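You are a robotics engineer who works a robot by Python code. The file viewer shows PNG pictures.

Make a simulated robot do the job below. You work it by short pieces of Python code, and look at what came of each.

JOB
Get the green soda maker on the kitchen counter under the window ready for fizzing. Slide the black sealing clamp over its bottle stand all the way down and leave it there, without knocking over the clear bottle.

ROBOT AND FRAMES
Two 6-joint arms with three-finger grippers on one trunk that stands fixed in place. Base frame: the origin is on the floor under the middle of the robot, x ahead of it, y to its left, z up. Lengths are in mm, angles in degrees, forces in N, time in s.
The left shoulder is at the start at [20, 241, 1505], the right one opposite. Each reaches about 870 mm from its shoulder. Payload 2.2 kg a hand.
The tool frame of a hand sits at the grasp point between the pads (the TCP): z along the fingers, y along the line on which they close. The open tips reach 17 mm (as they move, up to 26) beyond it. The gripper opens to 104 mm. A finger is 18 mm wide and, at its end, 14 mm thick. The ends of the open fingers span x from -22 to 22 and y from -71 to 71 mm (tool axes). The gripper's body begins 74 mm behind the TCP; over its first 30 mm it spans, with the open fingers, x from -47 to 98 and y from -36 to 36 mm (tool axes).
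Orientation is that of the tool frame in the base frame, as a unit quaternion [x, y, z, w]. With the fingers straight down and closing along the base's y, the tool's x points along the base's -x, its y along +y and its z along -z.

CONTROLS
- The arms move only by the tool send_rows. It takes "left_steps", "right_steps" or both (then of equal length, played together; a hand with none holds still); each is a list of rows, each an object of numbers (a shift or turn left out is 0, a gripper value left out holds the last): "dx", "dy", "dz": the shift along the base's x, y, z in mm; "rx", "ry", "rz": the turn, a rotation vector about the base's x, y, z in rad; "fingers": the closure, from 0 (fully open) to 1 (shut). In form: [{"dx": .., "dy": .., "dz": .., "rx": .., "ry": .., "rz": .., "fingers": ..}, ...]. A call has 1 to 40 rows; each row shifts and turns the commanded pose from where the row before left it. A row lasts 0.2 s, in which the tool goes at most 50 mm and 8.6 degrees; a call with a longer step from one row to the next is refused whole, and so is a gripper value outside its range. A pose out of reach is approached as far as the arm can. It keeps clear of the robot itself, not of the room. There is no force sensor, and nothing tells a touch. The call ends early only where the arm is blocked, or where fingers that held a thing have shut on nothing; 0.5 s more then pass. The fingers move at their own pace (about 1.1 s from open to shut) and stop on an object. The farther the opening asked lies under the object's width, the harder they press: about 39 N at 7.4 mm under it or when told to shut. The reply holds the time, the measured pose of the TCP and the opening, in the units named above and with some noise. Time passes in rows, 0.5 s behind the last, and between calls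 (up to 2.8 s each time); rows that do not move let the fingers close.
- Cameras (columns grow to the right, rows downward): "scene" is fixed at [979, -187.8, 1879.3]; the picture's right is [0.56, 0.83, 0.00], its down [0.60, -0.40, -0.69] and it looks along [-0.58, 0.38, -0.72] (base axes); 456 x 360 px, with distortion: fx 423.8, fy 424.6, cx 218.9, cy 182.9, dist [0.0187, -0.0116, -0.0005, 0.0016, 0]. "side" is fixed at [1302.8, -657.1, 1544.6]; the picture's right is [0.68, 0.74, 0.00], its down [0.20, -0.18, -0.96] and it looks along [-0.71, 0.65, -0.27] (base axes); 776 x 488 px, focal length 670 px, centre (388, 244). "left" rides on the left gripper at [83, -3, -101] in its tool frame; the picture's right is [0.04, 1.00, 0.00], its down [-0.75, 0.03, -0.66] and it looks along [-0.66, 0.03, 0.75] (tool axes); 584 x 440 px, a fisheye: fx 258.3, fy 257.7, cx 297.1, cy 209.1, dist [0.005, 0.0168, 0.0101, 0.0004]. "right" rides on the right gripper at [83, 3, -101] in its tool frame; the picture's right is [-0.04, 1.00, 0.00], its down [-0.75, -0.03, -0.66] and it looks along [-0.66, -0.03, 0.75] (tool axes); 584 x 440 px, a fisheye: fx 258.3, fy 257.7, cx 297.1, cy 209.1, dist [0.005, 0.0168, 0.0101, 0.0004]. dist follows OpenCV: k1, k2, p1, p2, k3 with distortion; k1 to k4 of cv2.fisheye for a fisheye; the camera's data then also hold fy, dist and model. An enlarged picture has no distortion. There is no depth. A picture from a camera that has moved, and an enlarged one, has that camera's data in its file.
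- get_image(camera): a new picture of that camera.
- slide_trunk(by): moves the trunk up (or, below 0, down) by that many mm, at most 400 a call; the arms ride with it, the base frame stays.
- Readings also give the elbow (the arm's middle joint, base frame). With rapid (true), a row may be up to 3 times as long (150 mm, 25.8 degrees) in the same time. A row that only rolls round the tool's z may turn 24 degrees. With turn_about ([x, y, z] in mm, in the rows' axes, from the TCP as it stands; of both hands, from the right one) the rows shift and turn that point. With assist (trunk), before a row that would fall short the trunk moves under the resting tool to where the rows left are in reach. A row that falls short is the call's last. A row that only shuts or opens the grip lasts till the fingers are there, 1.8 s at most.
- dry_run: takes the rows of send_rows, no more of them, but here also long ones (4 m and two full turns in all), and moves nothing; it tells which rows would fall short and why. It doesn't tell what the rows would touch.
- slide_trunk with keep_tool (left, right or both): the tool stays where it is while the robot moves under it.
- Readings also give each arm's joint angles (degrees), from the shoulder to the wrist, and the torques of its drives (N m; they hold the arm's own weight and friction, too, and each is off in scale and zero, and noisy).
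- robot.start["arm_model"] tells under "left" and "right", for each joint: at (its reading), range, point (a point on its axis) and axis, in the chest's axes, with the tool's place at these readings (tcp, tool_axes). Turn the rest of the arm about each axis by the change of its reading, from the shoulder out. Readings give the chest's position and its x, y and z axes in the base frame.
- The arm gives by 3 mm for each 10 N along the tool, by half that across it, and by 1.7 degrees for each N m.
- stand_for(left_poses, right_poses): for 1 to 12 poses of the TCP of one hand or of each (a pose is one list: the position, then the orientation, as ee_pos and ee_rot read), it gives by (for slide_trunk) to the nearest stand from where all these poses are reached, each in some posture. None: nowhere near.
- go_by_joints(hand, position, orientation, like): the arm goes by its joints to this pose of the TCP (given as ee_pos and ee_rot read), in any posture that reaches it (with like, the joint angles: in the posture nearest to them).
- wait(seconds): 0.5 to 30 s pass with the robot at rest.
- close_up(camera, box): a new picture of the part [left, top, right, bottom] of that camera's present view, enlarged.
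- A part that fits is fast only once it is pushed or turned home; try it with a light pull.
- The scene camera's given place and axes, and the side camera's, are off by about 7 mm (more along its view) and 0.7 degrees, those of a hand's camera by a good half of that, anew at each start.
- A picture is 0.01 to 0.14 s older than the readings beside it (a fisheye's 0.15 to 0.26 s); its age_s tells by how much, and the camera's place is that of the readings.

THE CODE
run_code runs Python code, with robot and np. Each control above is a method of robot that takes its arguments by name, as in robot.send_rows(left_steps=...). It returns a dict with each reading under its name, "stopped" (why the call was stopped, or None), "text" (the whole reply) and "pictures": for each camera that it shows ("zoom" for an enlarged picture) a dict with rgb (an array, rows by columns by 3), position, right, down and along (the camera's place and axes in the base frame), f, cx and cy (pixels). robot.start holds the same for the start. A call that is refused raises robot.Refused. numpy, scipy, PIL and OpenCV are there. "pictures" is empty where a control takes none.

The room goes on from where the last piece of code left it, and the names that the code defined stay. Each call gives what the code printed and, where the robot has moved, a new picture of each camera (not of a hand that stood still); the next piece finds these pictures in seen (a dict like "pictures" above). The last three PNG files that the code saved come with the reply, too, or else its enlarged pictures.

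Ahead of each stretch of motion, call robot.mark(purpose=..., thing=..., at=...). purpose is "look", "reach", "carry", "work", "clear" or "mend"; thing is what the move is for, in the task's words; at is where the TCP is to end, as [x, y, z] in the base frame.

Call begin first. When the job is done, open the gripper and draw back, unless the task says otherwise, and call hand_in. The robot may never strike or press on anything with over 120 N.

Request:
begin()

```text
The code runs in /workdir/runs/start0.
clock: 0.0
left_ee_pos: [322.9, 364.6, 1375.1]
left_ee_rot: [0.0, 1.0, -0.001, -0.001]
left_grip_width: 103.9
left_joint angles: [-5.4, 132.0, 0.0, 129.4, 121.6, -60.3, 32.9]
left_joint torques: [9.04, 10.08, 0.49, -3.58, 0.05, -0.05, -0.05]
left_elbow: [73.0, 495.7, 1730.3]
right_ee_pos: [515.4, -241.2, 1115.9]
right_ee_rot: [-0.001, 1.0, 0.0, 0.0]
right_grip_width: 104.0
right_joint angles: [29.5, 0.0, 0.0, 85.8, 0.0, -115.2, 0.0]
right_joint torques: [19.73, -0.89, 0.58, 7.79, 0.33, 0.05, 0.45]
right_elbow: [215.3, -237.8, 1220.8]
trunk travel left (down, up): [-697.0, 45.0]
chest position: [0.6, -0.9, 1506.2]
chest axes: [[1.0, 0.0, -0.0008], [0.0, 1.0, -0.0001], [0.0008, 0.0001, 1.0]]
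at 0 s; pictures: scene, right, left, side
```

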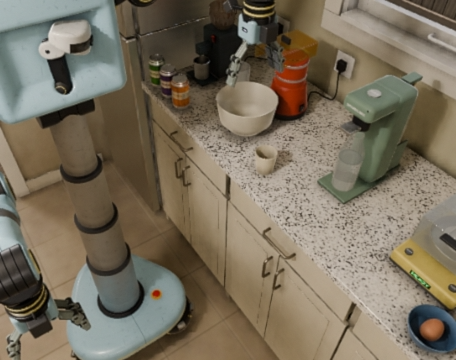

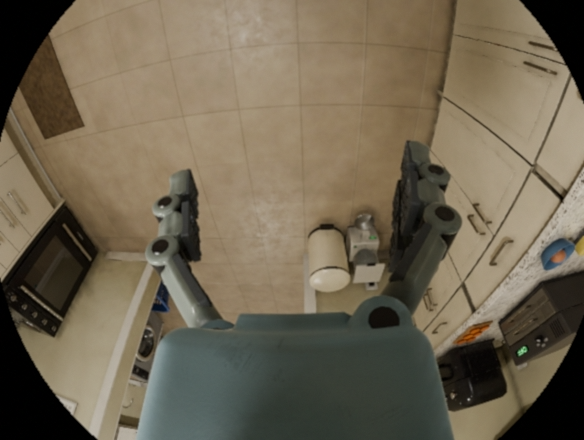

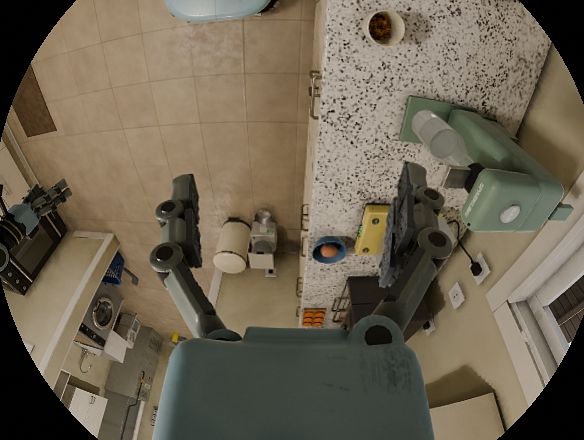

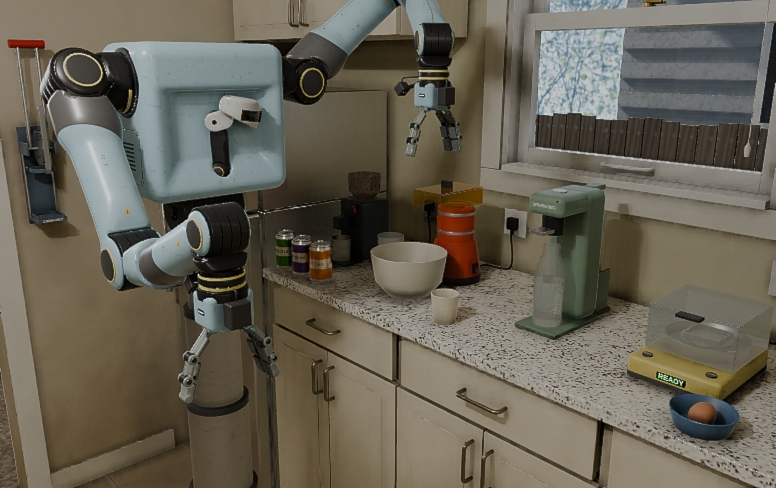

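```python
from PIL import Image
def save(p,name,scale=1):
    im=Image.fromarray(p['rgb'])
    if scale!=1: im=im.resize((int(im.width*scale),int(im.height*scale)),Image.LANCZOS)
    im.save(name)
z1=robot.close_up(camera='side',box=[500,170,630,345])['pictures']['zoom']
z2=robot.close_up(camera='scene',box=[305,60,435,210])['pictures']['zoom']
z3=robot.close_up(camera='left',box=[390,80,580,250])['pictures']['zoom']
for n,z in (('a',z1),('b',z2),('c',z3)):
    save(z,n+'.png'); print({k:(v if k!='rgb' else v.shape) for k,v in z.items()})
print(robot.start.keys()); print(robot.start['arm_model'])
```

```text
{'position': array([1302.8, -657.1, 1544.6]), 'right': array([0.678 , 0.7351, 0.    ]), 'down': array([ 0.1985, -0.1831, -0.9628]), 'along': array([-0.7078,  0.6528, -0.2701]), 'f': 1869.4, 'cx': -105.6, 'cy': 206.4, 'age_s': 0.085, 'rgb': (488, 776, 3)}
{'position': array([ 979. , -187.8, 1879.3]), 'right': array([0.5552, 0.8317, 0.    ]), 'down': array([ 0.5995, -0.4002, -0.6932]), 'along': array([-0.5765,  0.3848, -0.7208]), 'f': 1021.2, 'cx': -116.7, 'cy': 294.5, 'age_s': 0.087, 'rgb': (360, 456, 3)}
{'position': array([ 242.1,  362.5, 1474.8]), 'right': array([-0.0413,  0.9992, -0.0011]), 'down': array([0.7539, 0.0319, 0.6563]), 'along': array([ 0.6558,  0.0262, -0.7545]), 'f': 243.2, 'cx': 62.3, 'cy': 521.4, 'age_s': 0.195, 'rgb': (584, 584, 3)}
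dict_keys(['stopped', 'text', 'clock', 'left_ee_pos', 'left_ee_rot', 'left_grip_width', 'left_joint angles', 'left_joint torques', 'left_elbow', 'right_ee_pos', 'right_ee_rot', 'right_grip_width', 'right_joint angles', 'right_joint torques', 'right_elbow', 'trunk travel left (down, up)', 'chest position', 'chest axes', 'pictures', 'arm_model'])
{'left': {'at': [-5.41, 131.98, 0.0, 129.36, 121.56, -60.28, 32.91], 'range': [[-66.0, 170.0], [-23.0, 147.0], [0.0, 0.0], [2.0, 144.0], [-164.0, 164.0], [-115.0, 115.0], [-172.0, 172.0]], 'point': [[19.5, 170.0, 0.3], [19.5, 241.0, 0.3], [26.0, 317.5, 68.8], [71.4, 496.1, 226.0], [166.0, 465.8, 189.7], [323.3, 364.3, 83.0], [323.4, 364.3, 28.0]], 'axis': [[0.0, -1.0, -0.0001], [0.9956, 0.0, -0.0939], [0.0, 0.0, 0.0], [-0.0698, 0.6689, -0.7401], [-0.73, 0.4714, 0.4949], [-0.5428, -0.8398, -0.0007], [-0.0012, -0.0001, 1.0]], 'slides': [False, False, False, False, False, False, False], 'tcp': [323.5, 364.3, -129.1], 'tool_axes': [[-1.0, -0.0007, -0.0012], [-0.0007, 1.0, 0.0001], [0.0012, 0.0001, -1.0]]}, 'right': {'at': [29.48, 0.0, 0.0, 85.77, -0.01, -115.16, 0.0], 'range': [[-66.0, 170.0], [-23.0, 147.0], [0.0, 0.0], [2.0, 144.0], [-164.0, 164.0], [-115.0, 115.0], [-172.0, 172.0]], 'point': [[19.5, -170.4, 0.2], [19.5, -241.4, 0.2], [70.2, -241.4, -89.4], [215.0, -241.3, -283.5], [319.7, -241.3, -267.7], [514.5, -241.4, -175.8], [514.6, -241.4, -230.8]], 'axis': [[0.0, -1.0, -0.0001], [-0.8704, 0.0001, -0.4924], [0.0, 0.0, 0.0], [0.0, -1.0, -0.0001], [0.9043, -0.0001, 0.4269], [0.0, -1.0, 0.0], [0.0019, 0.0, -1.0]], 'slides': [False, False, False, False, False, False, False], 'tcp': [514.9, -241.3, -387.9], 'tool_axes': [[-1.0, 0.0001, -0.0019], [0.0001, 1.0, 0.0], [0.0019, 0.0, -1.0]]}}
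at 0 s; pictures: a.png, b.png, c.png
```

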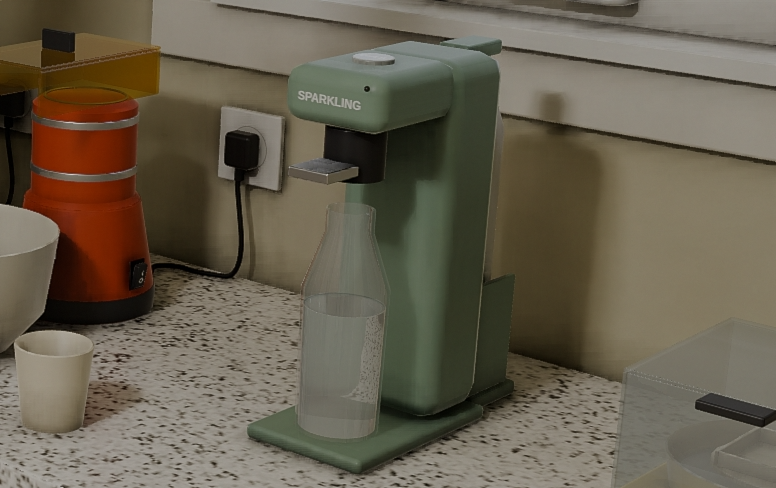

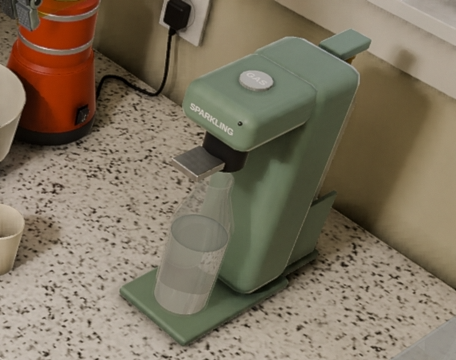

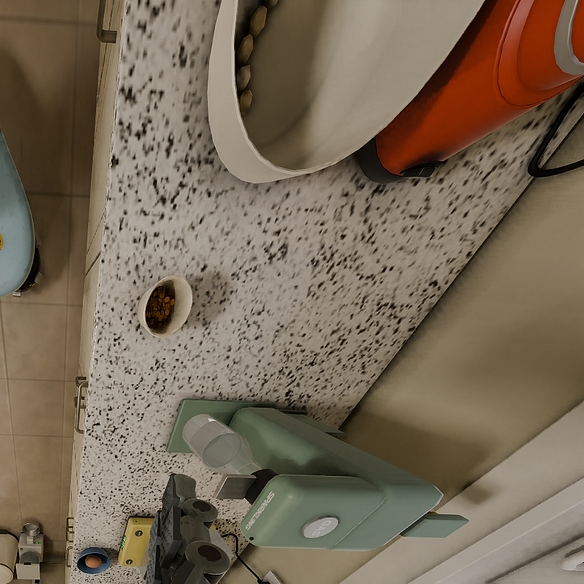

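```python
z1=robot.close_up(camera='side',box=[510,195,600,255])['pictures']['zoom']
z2=robot.close_up(camera='scene',box=[330,100,390,155])['pictures']['zoom']
z3=robot.close_up(camera='left',box=[425,140,505,210])['pictures']['zoom']
for n,z in (('a',z1),('b',z2),('c',z3)):
    save(z,n+'.png',1.5 if n=='a' else 2); print({k:(v if k!='rgb' else v.shape) for k,v in z.items()})
```

```text
{'position': array([1302.8, -657.1, 1544.6]), 'right': array([0.678 , 0.7351, 0.    ]), 'down': array([ 0.1985, -0.1831, -0.9628]), 'along': array([-0.7078,  0.6528, -0.2701]), 'f': 5452.5, 'cx': -970.3, 'cy': 398.5, 'age_s': 0.085, 'rgb': (488, 776, 3)}
{'position': array([ 979. , -187.8, 1879.3]), 'right': array([0.5552, 0.8317, 0.    ]), 'down': array([ 0.5995, -0.4002, -0.6932]), 'along': array([-0.5765,  0.3848, -0.7208]), 'f': 2781.4, 'cx': -694.1, 'cy': 541.3, 'age_s': 0.087, 'rgb': (360, 456, 3)}
{'position': array([ 242.1,  362.5, 1474.8]), 'right': array([-0.0413,  0.9992, -0.0011]), 'down': array([0.7539, 0.0319, 0.6563]), 'along': array([ 0.6558,  0.0262, -0.7545]), 'f': 1143.9, 'cx': -616.2, 'cy': 489.3, 'age_s': 0.195, 'rgb': (584, 584, 3)}
at 0 s; pictures: a.png, b.png, c.png
```

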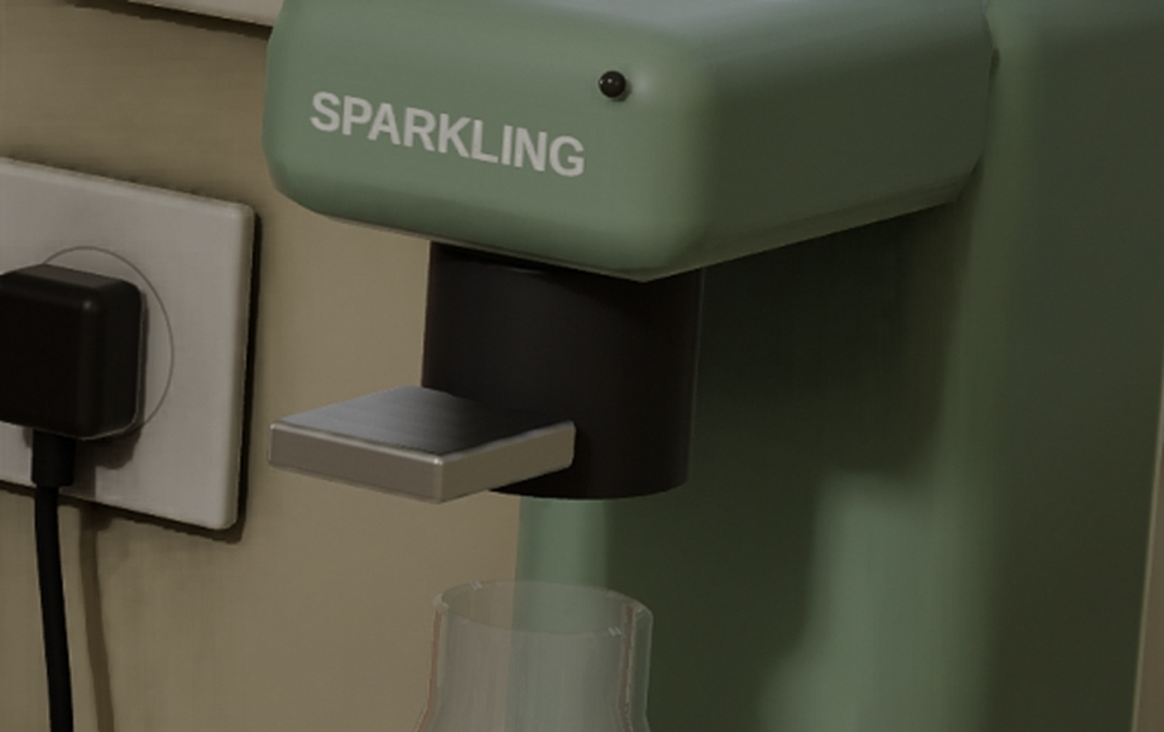

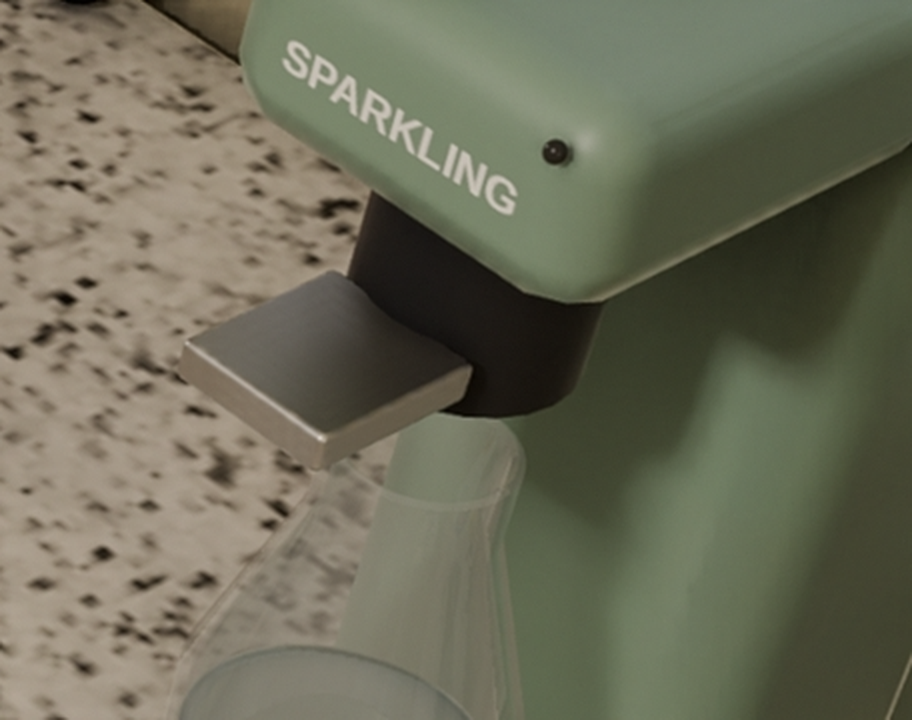

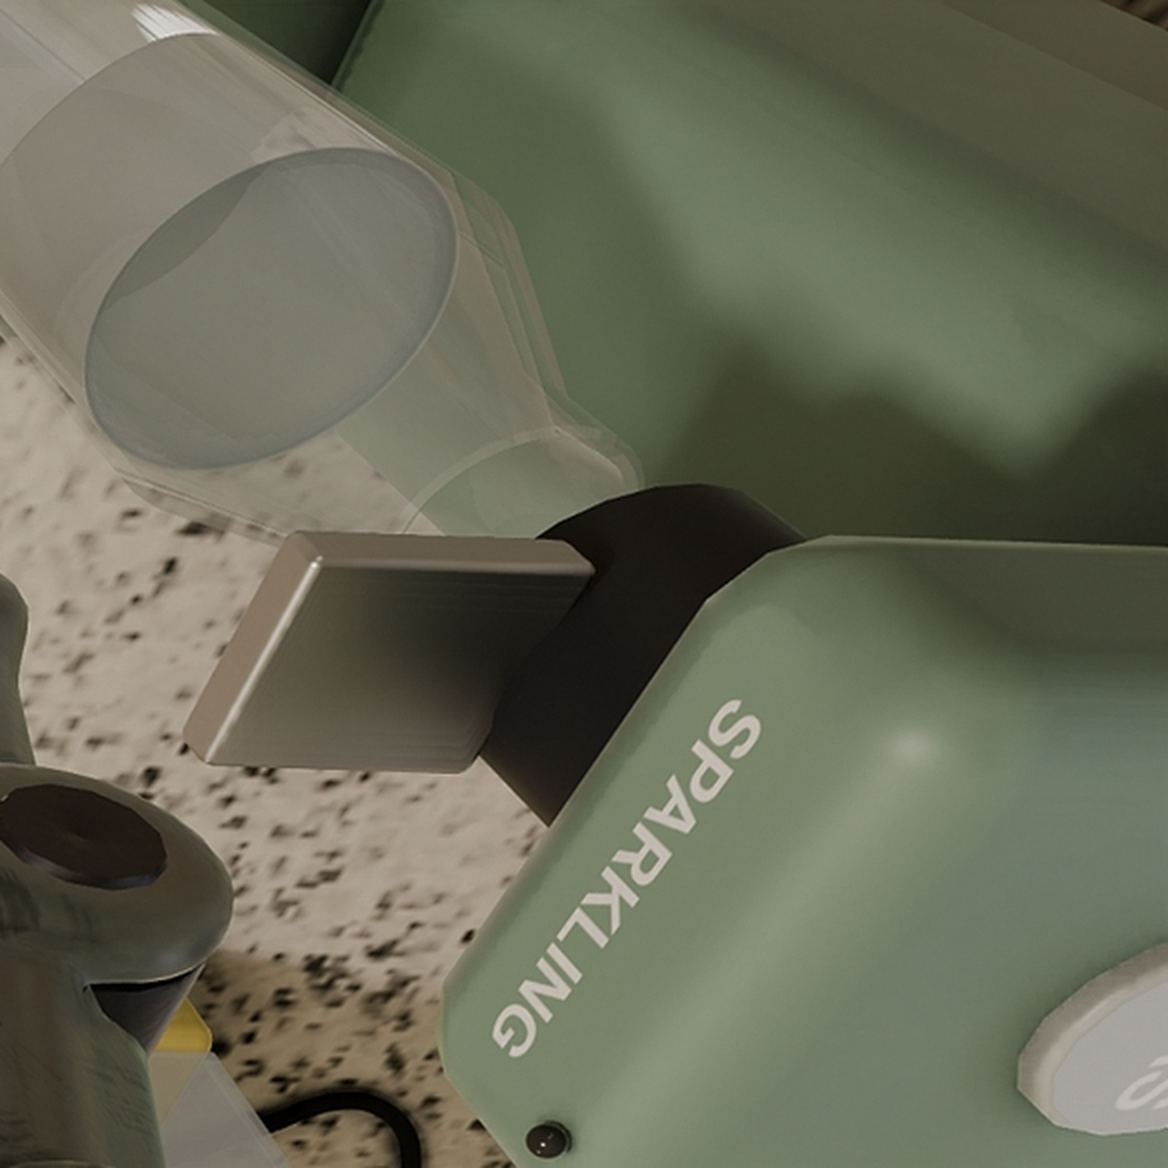

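```python
def ray(p,u,v):
    d=np.array(p['along'])+np.array(p['right'])*(u-p['cx'])/p['f']+np.array(p['down'])*(v-p['cy'])/p.get('fy',p['f'])
    return np.array(p['position'],float),d/np.linalg.norm(d)
def tri(rays):
    A=np.zeros((3,3));b=np.zeros(3)
    for o,d in rays:
        M=np.eye(3)-np.outer(d,d);A+=M;b+=M@o
    X=np.linalg.solve(A,b)
    return X,[round(float(np.linalg.norm(np.cross(X-o,d))),1) for o,d in rays]
def proj(p,X):
    d=np.array(X)-np.array(p['position']);z=d@p['along']
    return np.array([p['cx']+p['f']*(d@p['right'])/z,p['cy']+p.get('fy',p['f'])*(d@p['down'])/z])
def onz(r,z):
    o,d=r;return o+d*(z-o[2])/d[2]
np.set_printoptions(precision=1,suppress=True)
S0,C0,L0=z1,z2,z3
pts={'A':((272,425),(187,343),(318,565)),'B':((440,461),(322,438),(210,760)),'C':((573,424),(471,366),(466,771)),'D':((415,386),(335,271),(595,572)),'LED':((612,84),(555,152),(546,1140)),
'Alow':((270,464),(180,373),(293,534)),'Blow':((440,502),(316,470),(184,738))}
P={}
for k,(a,b,c) in pts.items():
    rs=[ray(S0,a[0]/1.5,a[1]/1.5),ray(C0,b[0]/2,b[1]/2),ray(L0,c[0]/2,c[1]/2)]
    P[k]=tri(rs)[0]
    print(k,tri(rs),tri(rs[:2]),tri(rs[1:]),tri([rs[0],rs[2]]))
```

```text
A (array([ 412.6,  600.5, 1159.2]), [8.0, 15.5, 11.2]) (array([ 417.6,  587.9, 1160.3]), [10.7, 10.7]) (array([ 408.9,  592.9, 1166.9]), [12.1, 12.1]) (array([ 417.3,  611.6, 1157.6]), [3.8, 3.8])
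B (array([ 449.8,  601.3, 1159. ]), [8.1, 15.3, 10.8]) (array([ 454.3,  589.2, 1160. ]), [10.7, 10.7]) (array([ 445.5,  594.1, 1166.1]), [11.8, 11.8]) (array([ 454.9,  611.7, 1157.7]), [3.6, 3.6])
C (array([ 450. ,  644.1, 1159. ]), [8.3, 15.2, 11.1]) (array([ 454.3,  632.2, 1159.3]), [10.7, 10.7]) (array([ 445.7,  635.7, 1166.8]), [11.7, 11.7]) (array([ 455. ,  655.4, 1157.7]), [4.0, 4.0])
D (array([ 412.7,  644.4, 1159.2]), [9.2, 16.1, 10.7]) (array([ 418.5,  630.9, 1160.7]), [11.6, 11.6]) (array([ 408.5,  634.8, 1167.6]), [11.8, 11.8]) (array([ 417.5,  656.9, 1157.2]), [3.1, 3.1])
LED (array([ 465.8,  624.4, 1230.7]), [8.7, 14.1, 10.3]) (array([ 469.1,  615. , 1229.6]), [10.4, 10.4]) (array([ 460.7,  616.2, 1237.5]), [10.4, 10.4]) (array([ 471.2,  635. , 1229.9]), [4.1, 4.1])
Alow (array([ 412.3,  601. , 1151. ]), [7.9, 15.4, 10.8]) (array([ 417.9,  587.6, 1152.8]), [10.6, 10.6]) (array([ 408.7,  593.6, 1158.3]), [12.0, 12.0]) (array([ 416.8,  611.8, 1149.4]), [3.3, 3.3])
Blow (array([ 450.8,  601. , 1151.3]), [7.9, 15.3, 10.9]) (array([ 455.1,  589. , 1152.3]), [10.6, 10.6]) (array([ 446.5,  593.9, 1158.5]), [11.8, 11.8]) (array([ 455.8,  611.3, 1150. ]), [3.6, 3.6])
at 0 s; pictures: none, as the robot has not moved
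```

```python
Z={}
def zoom(name,cam,box,scale=1):
    z=robot.close_up(camera=cam,box=box)['pictures']['zoom']; z['scale']=scale; Z[name]=z; save(z,name+'.png',scale); return z
zoom('sl','side',[385,75,485,165],1.5)
zoom('cl','scene',[212,15,302,95],2)
zoom('sr','side',[165,295,295,410],1.5)
```

```text
at 0 s; pictures: sl.png, cl.png, sr.png
```

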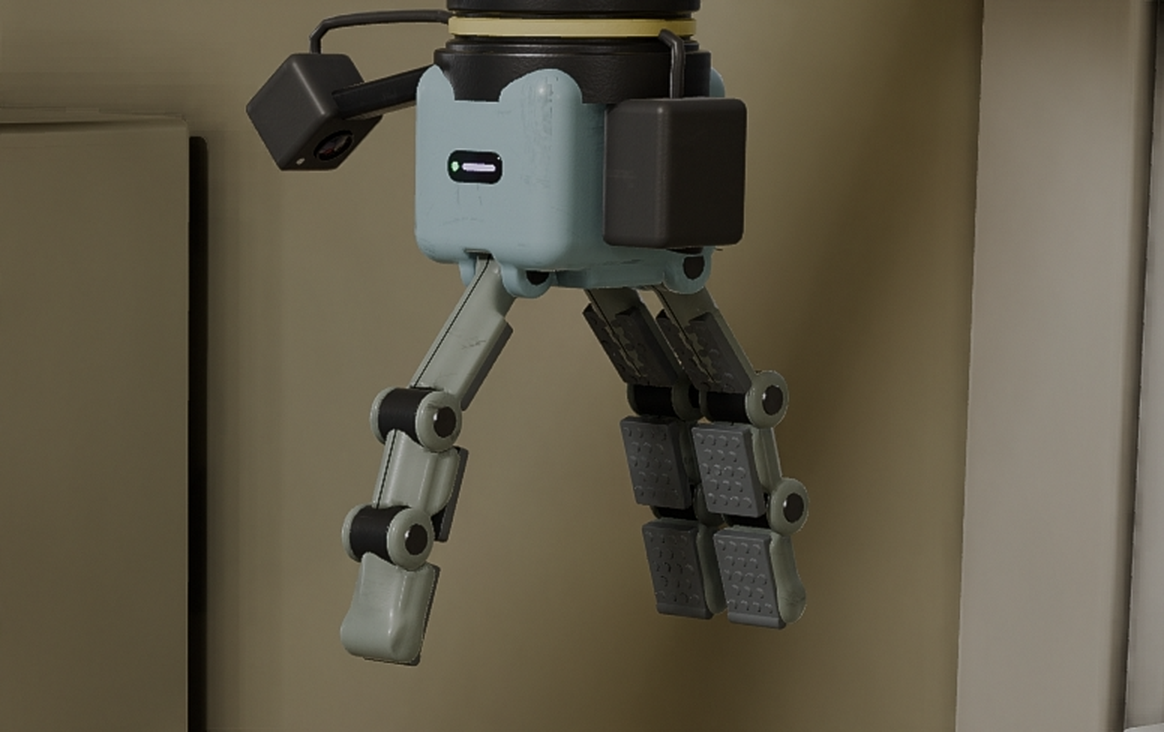

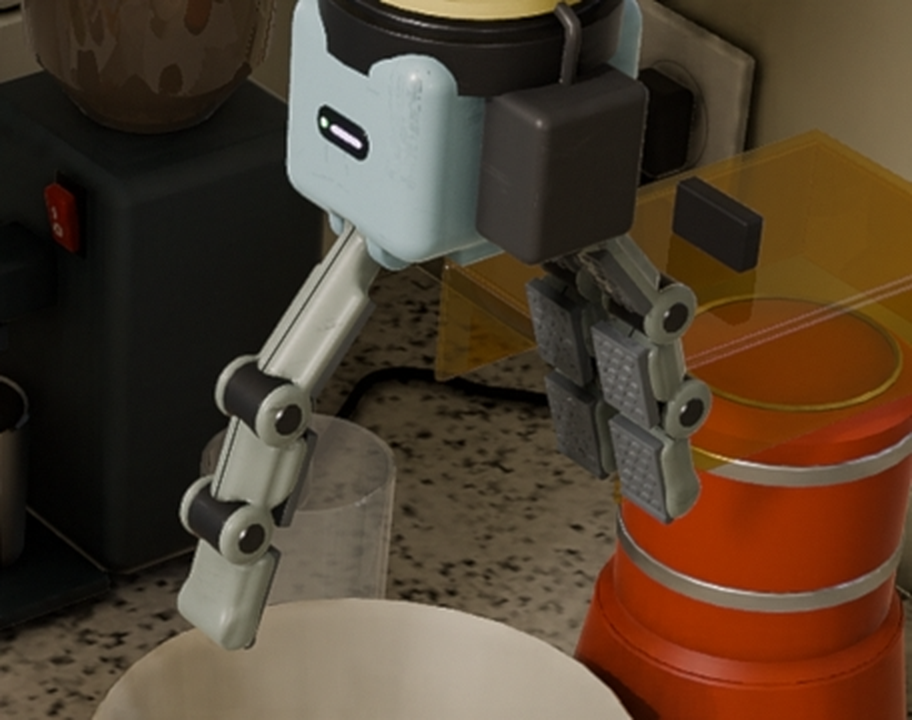

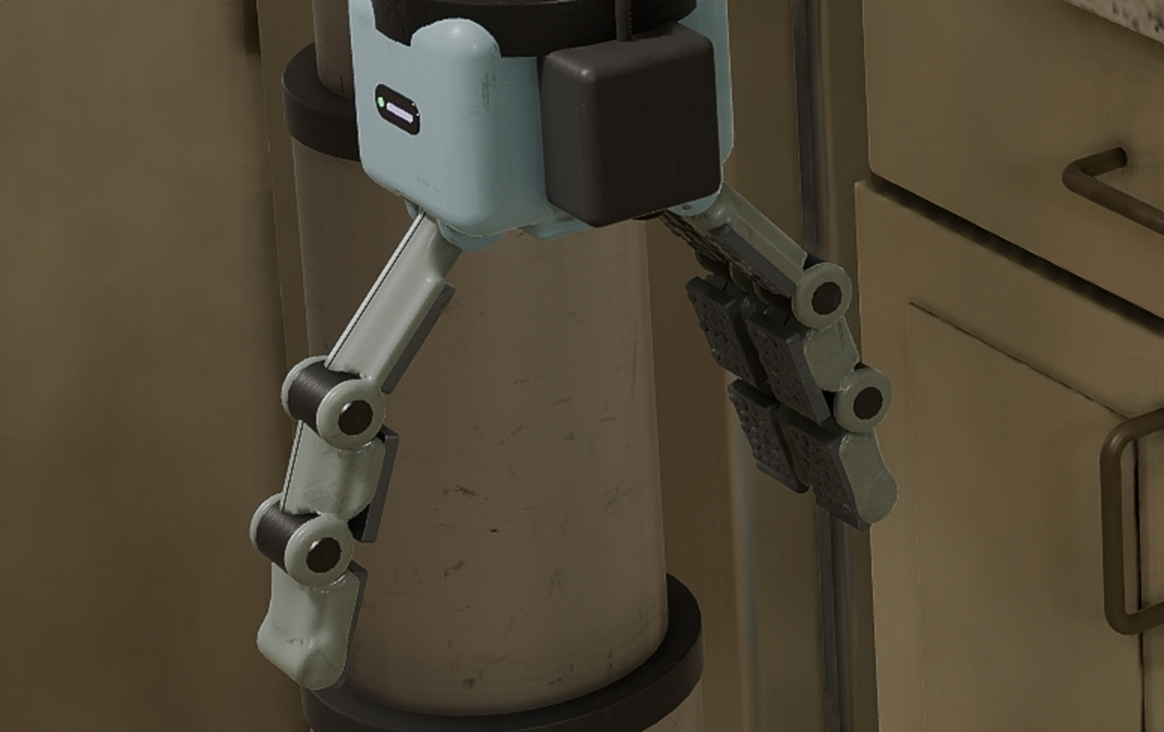

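```python
zoom('cr','scene',[0,280,100,360],2)
zoom('sb','side',[500,275,620,345],1.5)
zoom('cb','scene',[310,145,400,210],2)
```

```text
at 0 s; pictures: cr.png, sb.png, cb.png
```

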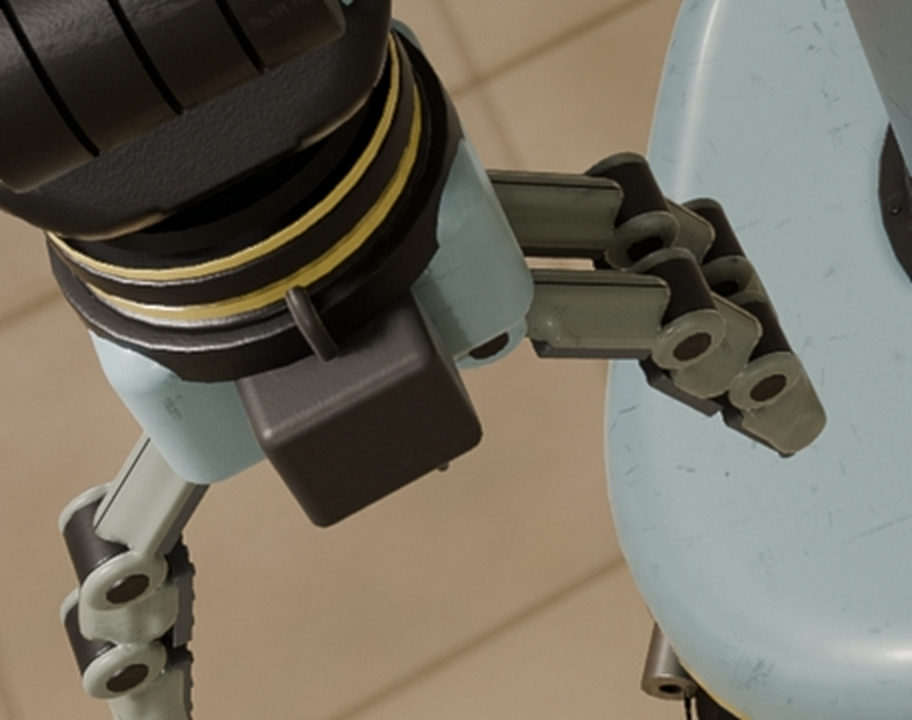

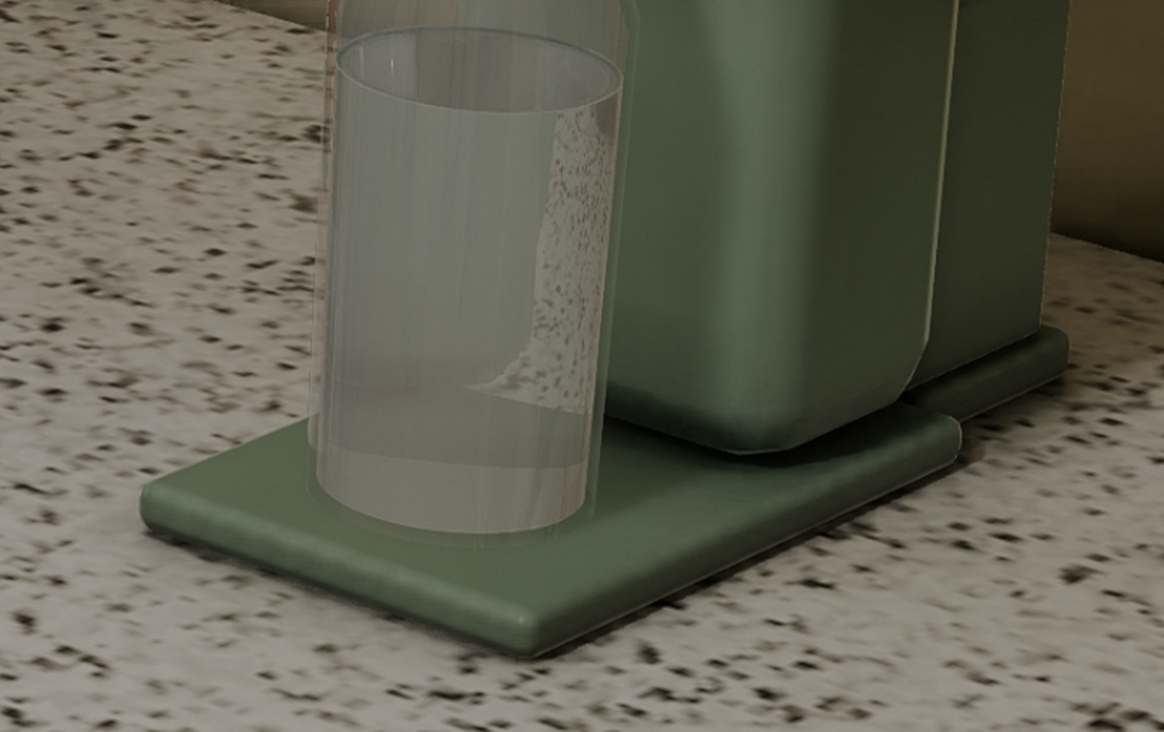

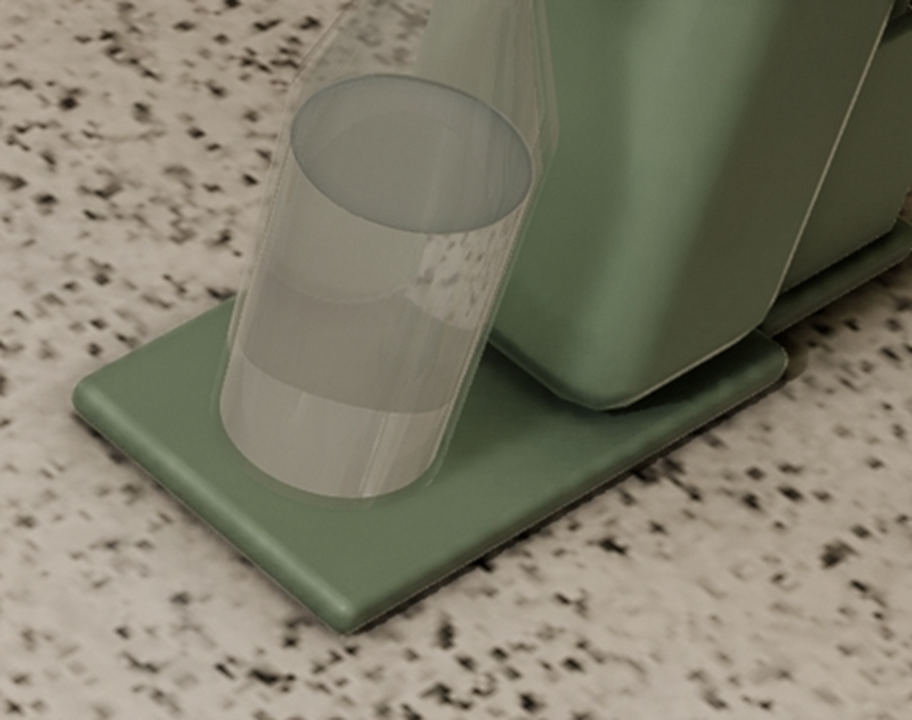

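```python
zoom('lb','left',[390,85,470,155],2)
zoom('lf','left',[140,150,460,300],2)
zoom('le','left',[295,195,395,275],2)
```

```text
at 0 s; pictures: lb.png, lf.png, le.png
```

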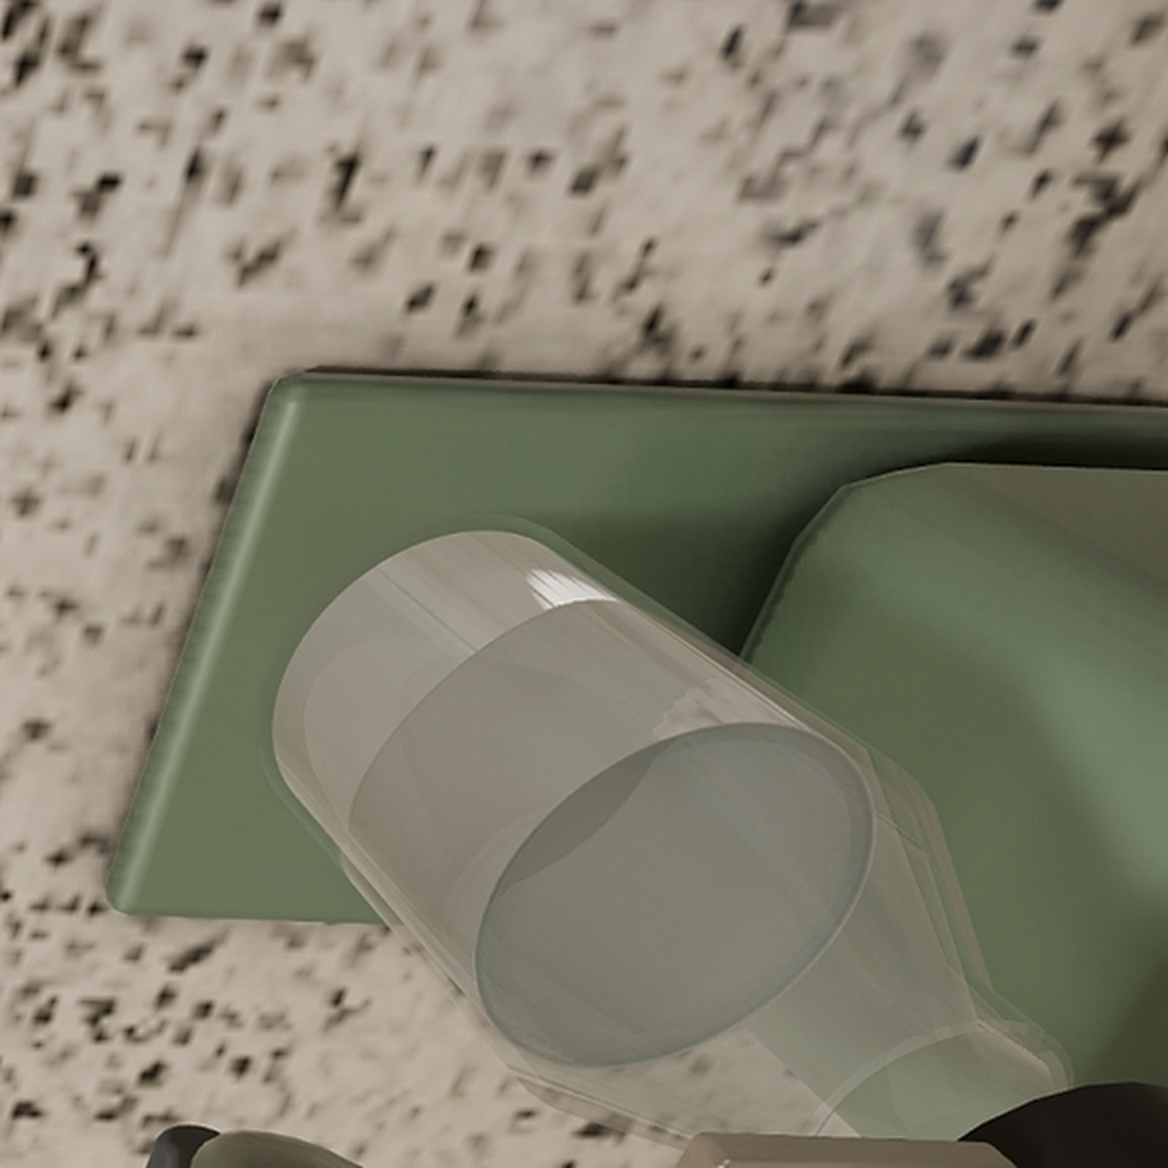

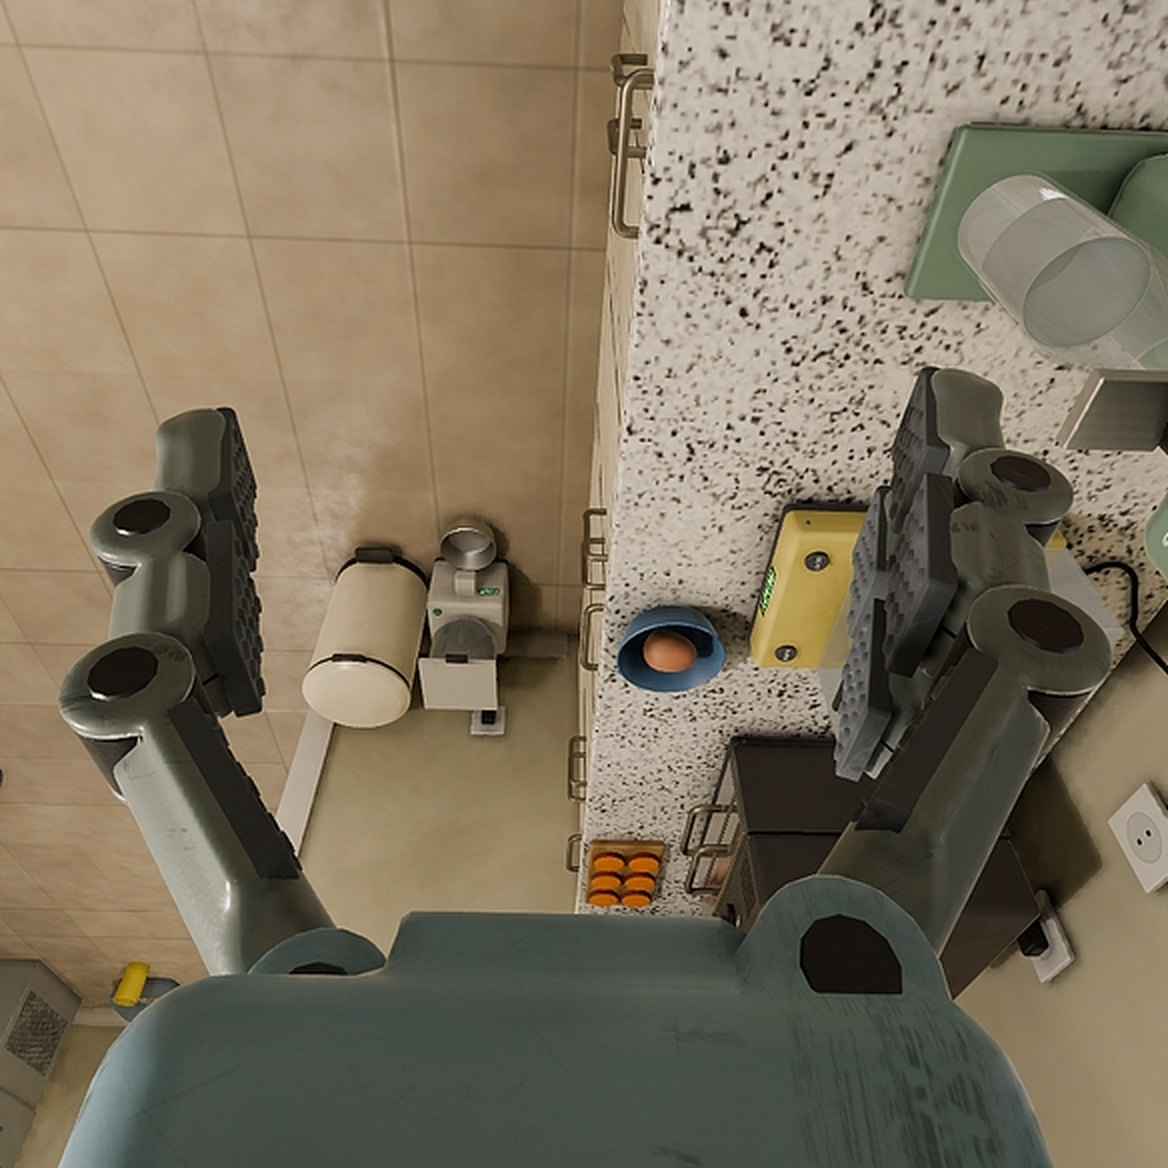

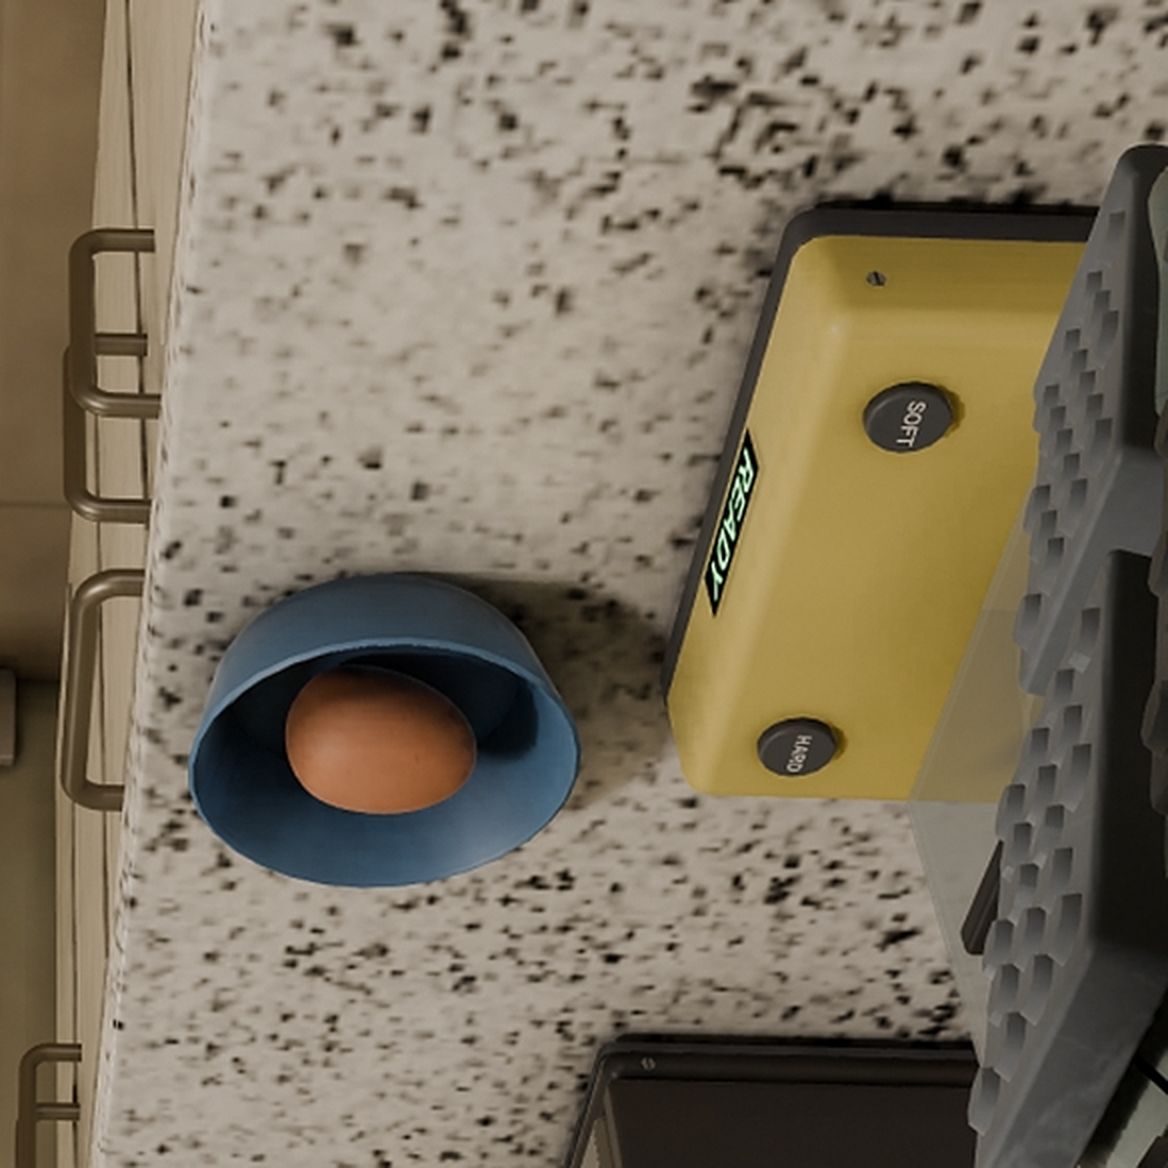

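```python
from scipy.spatial.transform import Rotation as Rot
from scipy.optimize import least_squares
S0['scale']=1.5;C0['scale']=2;L0['scale']=2
Z['s0']=S0;Z['c0']=C0;Z['l0']=L0
st=robot.start
poseL0=(np.array(st['left_ee_pos']),Rot.from_quat(st['left_ee_rot']))
poseR0=(np.array(st['right_ee_pos']),Rot.from_quat(st['right_ee_rot']))
for n in ('l0','lb','lf','le'): Z[n]['pose']=poseL0
camidx={'s':0,'c':1,'l':2}
def corr(n,x):
    p=dict(Z[n]);i=camidx[n[0]];t=x[6*i:6*i+3];r=x[6*i+3:6*i+6]
    M=np.array([p['right'],p['down'],p['along']]).T
    p['position']=p['position']+M@t
    M2=M@Rot.from_rotvec(np.radians(r)).as_matrix()
    p['right'],p['down'],p['along']=M2.T
    return p
def pj(p,X): return (proj(p,X)+0.5)*p['scale']-0.5
def ry(p,u,v): return ray(p,(u+.5)/p['scale']-.5,(v+.5)/p['scale']-.5)
W={k:[('s0',a,1),('c0',b,1),('l0',c,1)] for k,(a,b,c) in pts.items()}
W['water']=[('sb',(479,70),1),('cb',(412,153),1),('lb',(676,895),1.5)]
W['b1']=[('sb',(150,490),3),('cb',(84,388),3),('lb',(292,392),3)]
W['b2']=[('sb',(528,621),3),('cb',(343,612),3),('lb',(125,905),3)]
H=[('sl',poseL0,-1,[(444,422),(417,540),(773,400),(793,507)]),('cl',poseL0,-1,[(288,419),(252,539),(676,317),(691,412)]),
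('sr',poseR0,-1,[(356,418),(323,554),(827,298),(868,403)]),('cr',poseR0,-1,[(127,589),(127,678),(692,346),(768,388)]),('lf',poseL0,1,[(123,672),(142,516),(1045,625),(1021,473)])]
def res(x,verbose=False):
    out=[]
    for i,(sp,sr) in enumerate(((6,.5),(6,.5),(3,.3))):
        out+=list(x[6*i:6*i+3]/np.array([sp,sp,sp*1.6]))+list(x[6*i+3:6*i+6]/sr)
    a,b,y1,z1_,y2,z2_=x[18:24]
    out+=[(b-a-13)/.5,(a-10.5)/2]
    cs={n:corr(n,x) for n in Z if n[0] in camidx}
    def e(n,X,uv,s):
        p=cs[n];d=(X-p['position'])@p['along']
        r=(pj(p,X)-uv)/p['scale']/p['f']*d
        if verbose: print(n,r,end='; ')
        return list(r/s)
    for n,(tp,R),sg,uvs in H:
        for q,uv in zip([(sg*a,-y1,z1_),(sg*a,-y2,z2_),(sg*b,y1,z1_),(sg*b,y2,z2_)],uvs):
            out+=e(n,tp+R.apply(q),uv,.6)
    out+=e('sl',poseL0[0]+poseL0[1].apply([-22,57,17]),(783,628),1.5)
    out+=e('sr',poseR0[0]+poseR0[1].apply([-22,57,17]),(864,529),1.5)
    for j,k in enumerate(W):
        for n,uv,s in W[k]: out+=e(n,x[24+3*j:27+3*j],uv,.5*s)
    return np.array(out)
def solve():
    x0=np.r_[np.zeros(18),10,23,55,-40,62,-12,np.concatenate([tri([ry(Z[n],*uv) for n,uv,s in W[k]])[0] for k in W])]
    s=least_squares(res,x0); cov=np.linalg.inv(s.jac.T@s.jac); sd=np.sqrt(np.diag(cov))
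    print(s.cost,s.x[:18].reshape(3,6),s.x[18:24])
    for j,k in enumerate(W): P[k]=s.x[24+3*j:27+3*j];print(k,P[k],sd[24+3*j:27+3*j])
    return s.x
X=solve(); res(X,True);
```

```text
15.2563742898693 [[ 1.7  2.  -3.6  0.5 -0.4 -0.3]
 [ 3.2 -1.5  2.3  0.6  0.7  0. ]
 [-0.2 -3.  -5.   0.1 -0.2 -0.1]] [  8.7  21.6  53.8 -41.7  63.2 -13.2]
A [ 408.6  605.6 1167.8] [1.1 1.4 1.4]
B [ 445.9  606.3 1167.4] [1.1 1.4 1.4]
C [ 446.2  649.3 1167.5] [1.1 1.6 1.4]
D [ 408.8  649.6 1167.8] [1.1 1.6 1.4]
LED [ 462.2  629.7 1238.7] [0.9 1.4 1.3]
Alow [ 408.3  606.  1159.6] [1.1 1.4 1.4]
Blow [ 446.8  606.  1159.8] [1.1 1.4 1.4]
water [ 426.   673.8 1034.8] [1.5 2.  1.7]
b1 [369.8 623.5 918.6] [2.  2.4 2.6]
b2 [483.1 623.8 918.6] [1.9 2.4 2.4]
sl [ 0.3 -0.1]; sl [-0.2 -0.2]; sl [0.1 0.3]; sl [0.2 0.5]; cl [ 0.  -0.1]; cl [-0.2 -0.4]; cl [-0.1  0.1]; cl [-0.   0.1]; sr [ 0.  -0.1]; sr [0.3 0.2]; sr [ 0.1 -0. ]; sr [ 0. -0.]; cr [0. 0.]; cr [0.1 0. ]; cr [0.1 0.1]; cr [-0.  -0.1]; lf [-0.  -0.1]; lf [-0. -0.]; lf [0.3 0.1]; lf [-0.   0.3]; sl [-2.  -0.6]; sr [-2.8  0.9]; s0 [ 0.4 -0.4]; c0 [0.1 0. ]; l0 [-0.3 -0.5]; s0 [-0.  -0.2]; c0 [0.1 0.1]; l0 [-0.1 -0.1]; s0 [ 0.2 -0.1]; c0 [-0.1 -0. ]; l0 [-0.1 -0.1]; s0 [-0.7  0.2]; c0 [0.5 0.2]; l0 [0.1 0.2]; s0 [0.1 0. ]; c0 [-0.2  0.2]; l0 [0.2 0.2]; s0 [ 0.3 -0.1]; c0 [-0.2 -0. ]; l0 [-0.1 -0.1]; s0 [ 0.1 -0.2]; c0 [0.1 0.1]; l0 [-0.1 -0.2]; sb [-0.   0.3]; cb [-0.2 -0.2]; lb [0.3 0.6]; sb [-0.2  0.6]; cb [-0.8 -0.3]; lb [0.8 1. ]; sb [-0.7  0.4]; cb [ 0.9 -0.5]; lb [-0.3 -0. ];
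at 0 s; pictures: none, as the robot has not moved
```

```python
cs={n:corr(n,X) for n in Z}
def onax(r,i,v):
    o,d=r;return o+d*(v-o[i])/d[i]
def yzline(n,uv):
    o,d=ry(cs[n],*uv); return [ (y, round(onax((o,d),1,y)[2],1)) for y in (628,632,636,640,644)]
print('front-bottom silhouettes'); print(yzline('s0',(430,240)));print(yzline('c0',(390,200)));print(yzline('l0',(600,752)))
print('side bottom edge', [onax(ry(cs['s0'],800,240),0,x) for x in (468,472,476)], [onax(ry(cs['c0'],750,226),0,x) for x in (468,472,476)], [onax(ry(cs['l0'],1000,540),0,x) for x in (378,382,386)])
print('S text',tri([ry(cs['s0'],325,112),ry(cs['c0'],296,60),ry(cs['l0'],735,728)]),'G',tri([ry(cs['s0'],567,157),ry(cs['c0'],502,195),ry(cs['l0'],518,1031)]))
print('mouth',onax(ry(cs['s0'],543,608),1,673.8), onax(ry(cs['c0'],449,462),1,673.8))
print('clamp bottom centre',onax(ry(cs['s0'],553,470),1,673.8))
print('clamp edges',onz(ry(cs['s0'],690,470),1152),onz(ry(cs['s0'],417,470),1152))
print('shoulder',onax(ry(cs['sb'],484,10),1,673.8))
for th in (55,65,75):
    t=np.radians(th)
    zt=np.array([0,np.sin(t),-np.cos(t)]);yt=np.array([0,np.cos(t),np.sin(t)])
    tcp=np.array([427.3,618,1173])+14*yt-22*zt
    pre=tcp-np.array([0,40,-5])
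    d=pre-poseL0[0]
    r=robot.dry_run(left_steps=[dict(dx=d[0],dy=d[1],dz=d[2],rx=t,fingers=1),dict(dy=40,dz=-5),dict(dz=-50)])
    print(th,tcp,r['text'])
```

```text
front-bottom silhouettes
[(628, np.float64(1203.0)), (632, np.float64(1202.0)), (636, np.float64(1200.9)), (640, np.float64(1199.8)), (644, np.float64(1198.8))]
[(628, np.float64(1208.6)), (632, np.float64(1205.3)), (636, np.float64(1202.0)), (640, np.float64(1198.7)), (644, np.float64(1195.4))]
[(628, np.float64(1209.1)), (632, np.float64(1205.1)), (636, np.float64(1201.0)), (640, np.float64(1197.0)), (644, np.float64(1193.0))]
side bottom edge [array([ 468. ,  687.9, 1201.2]), array([ 472. ,  681.5, 1202.9]), array([ 476. ,  675.1, 1204.5])] [array([ 468. ,  697. , 1196.9]), array([ 472. ,  690.1, 1202.3]), array([ 476. ,  683.2, 1207.6])] [array([ 378. ,  660.3, 1210. ]), array([ 382. ,  668.7, 1202.5]), array([ 386. ,  677.2, 1195. ])]
S text (array([ 399.6,  628.9, 1223.8]), [0.2, 0.1, 0.2]) G (array([ 454. ,  629.4, 1223.7]), [0.3, 0.1, 0.2])
mouth [ 426.   673.8 1122.3] [ 432.4  673.8 1121.7]
clamp bottom centre [ 426.   673.8 1150.3]
clamp edges [ 447.6  687.9 1152. ] [ 412.3  648.1 1152. ]
shoulder [ 426.2  673.8 1050.9]
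55 [ 427.3  608.  1197.1] left hand would fall short: row 1, 3 (row 1: joint 2 at its end (1 is at the shoulder); short by 82.0 mm and 16.0 degrees; another posture of the arm reaches the last pose; with assist the robot looks for a place from which the rows are in reach)
65 [ 427.3  604.  1195. ] left hand would fall short: row 1, 2, 3 (row 1: joint 2 at its end (1 is at the shoulder); short by 141.0 mm and 32.0 degrees; another posture of the arm reaches the last pose; with assist the robot looks for a place from which the rows are in reach)
75 [ 427.3  600.4 1192.2] left hand would fall short: row 1, 2, 3 (row 1: joint 2 at its end (1 is at the shoulder); short by 178.0 mm and 48.0 degrees; another posture of the arm reaches the last pose; with assist the robot looks for a place from which the rows are in reach)
at 0 s; pictures: scene, side
```

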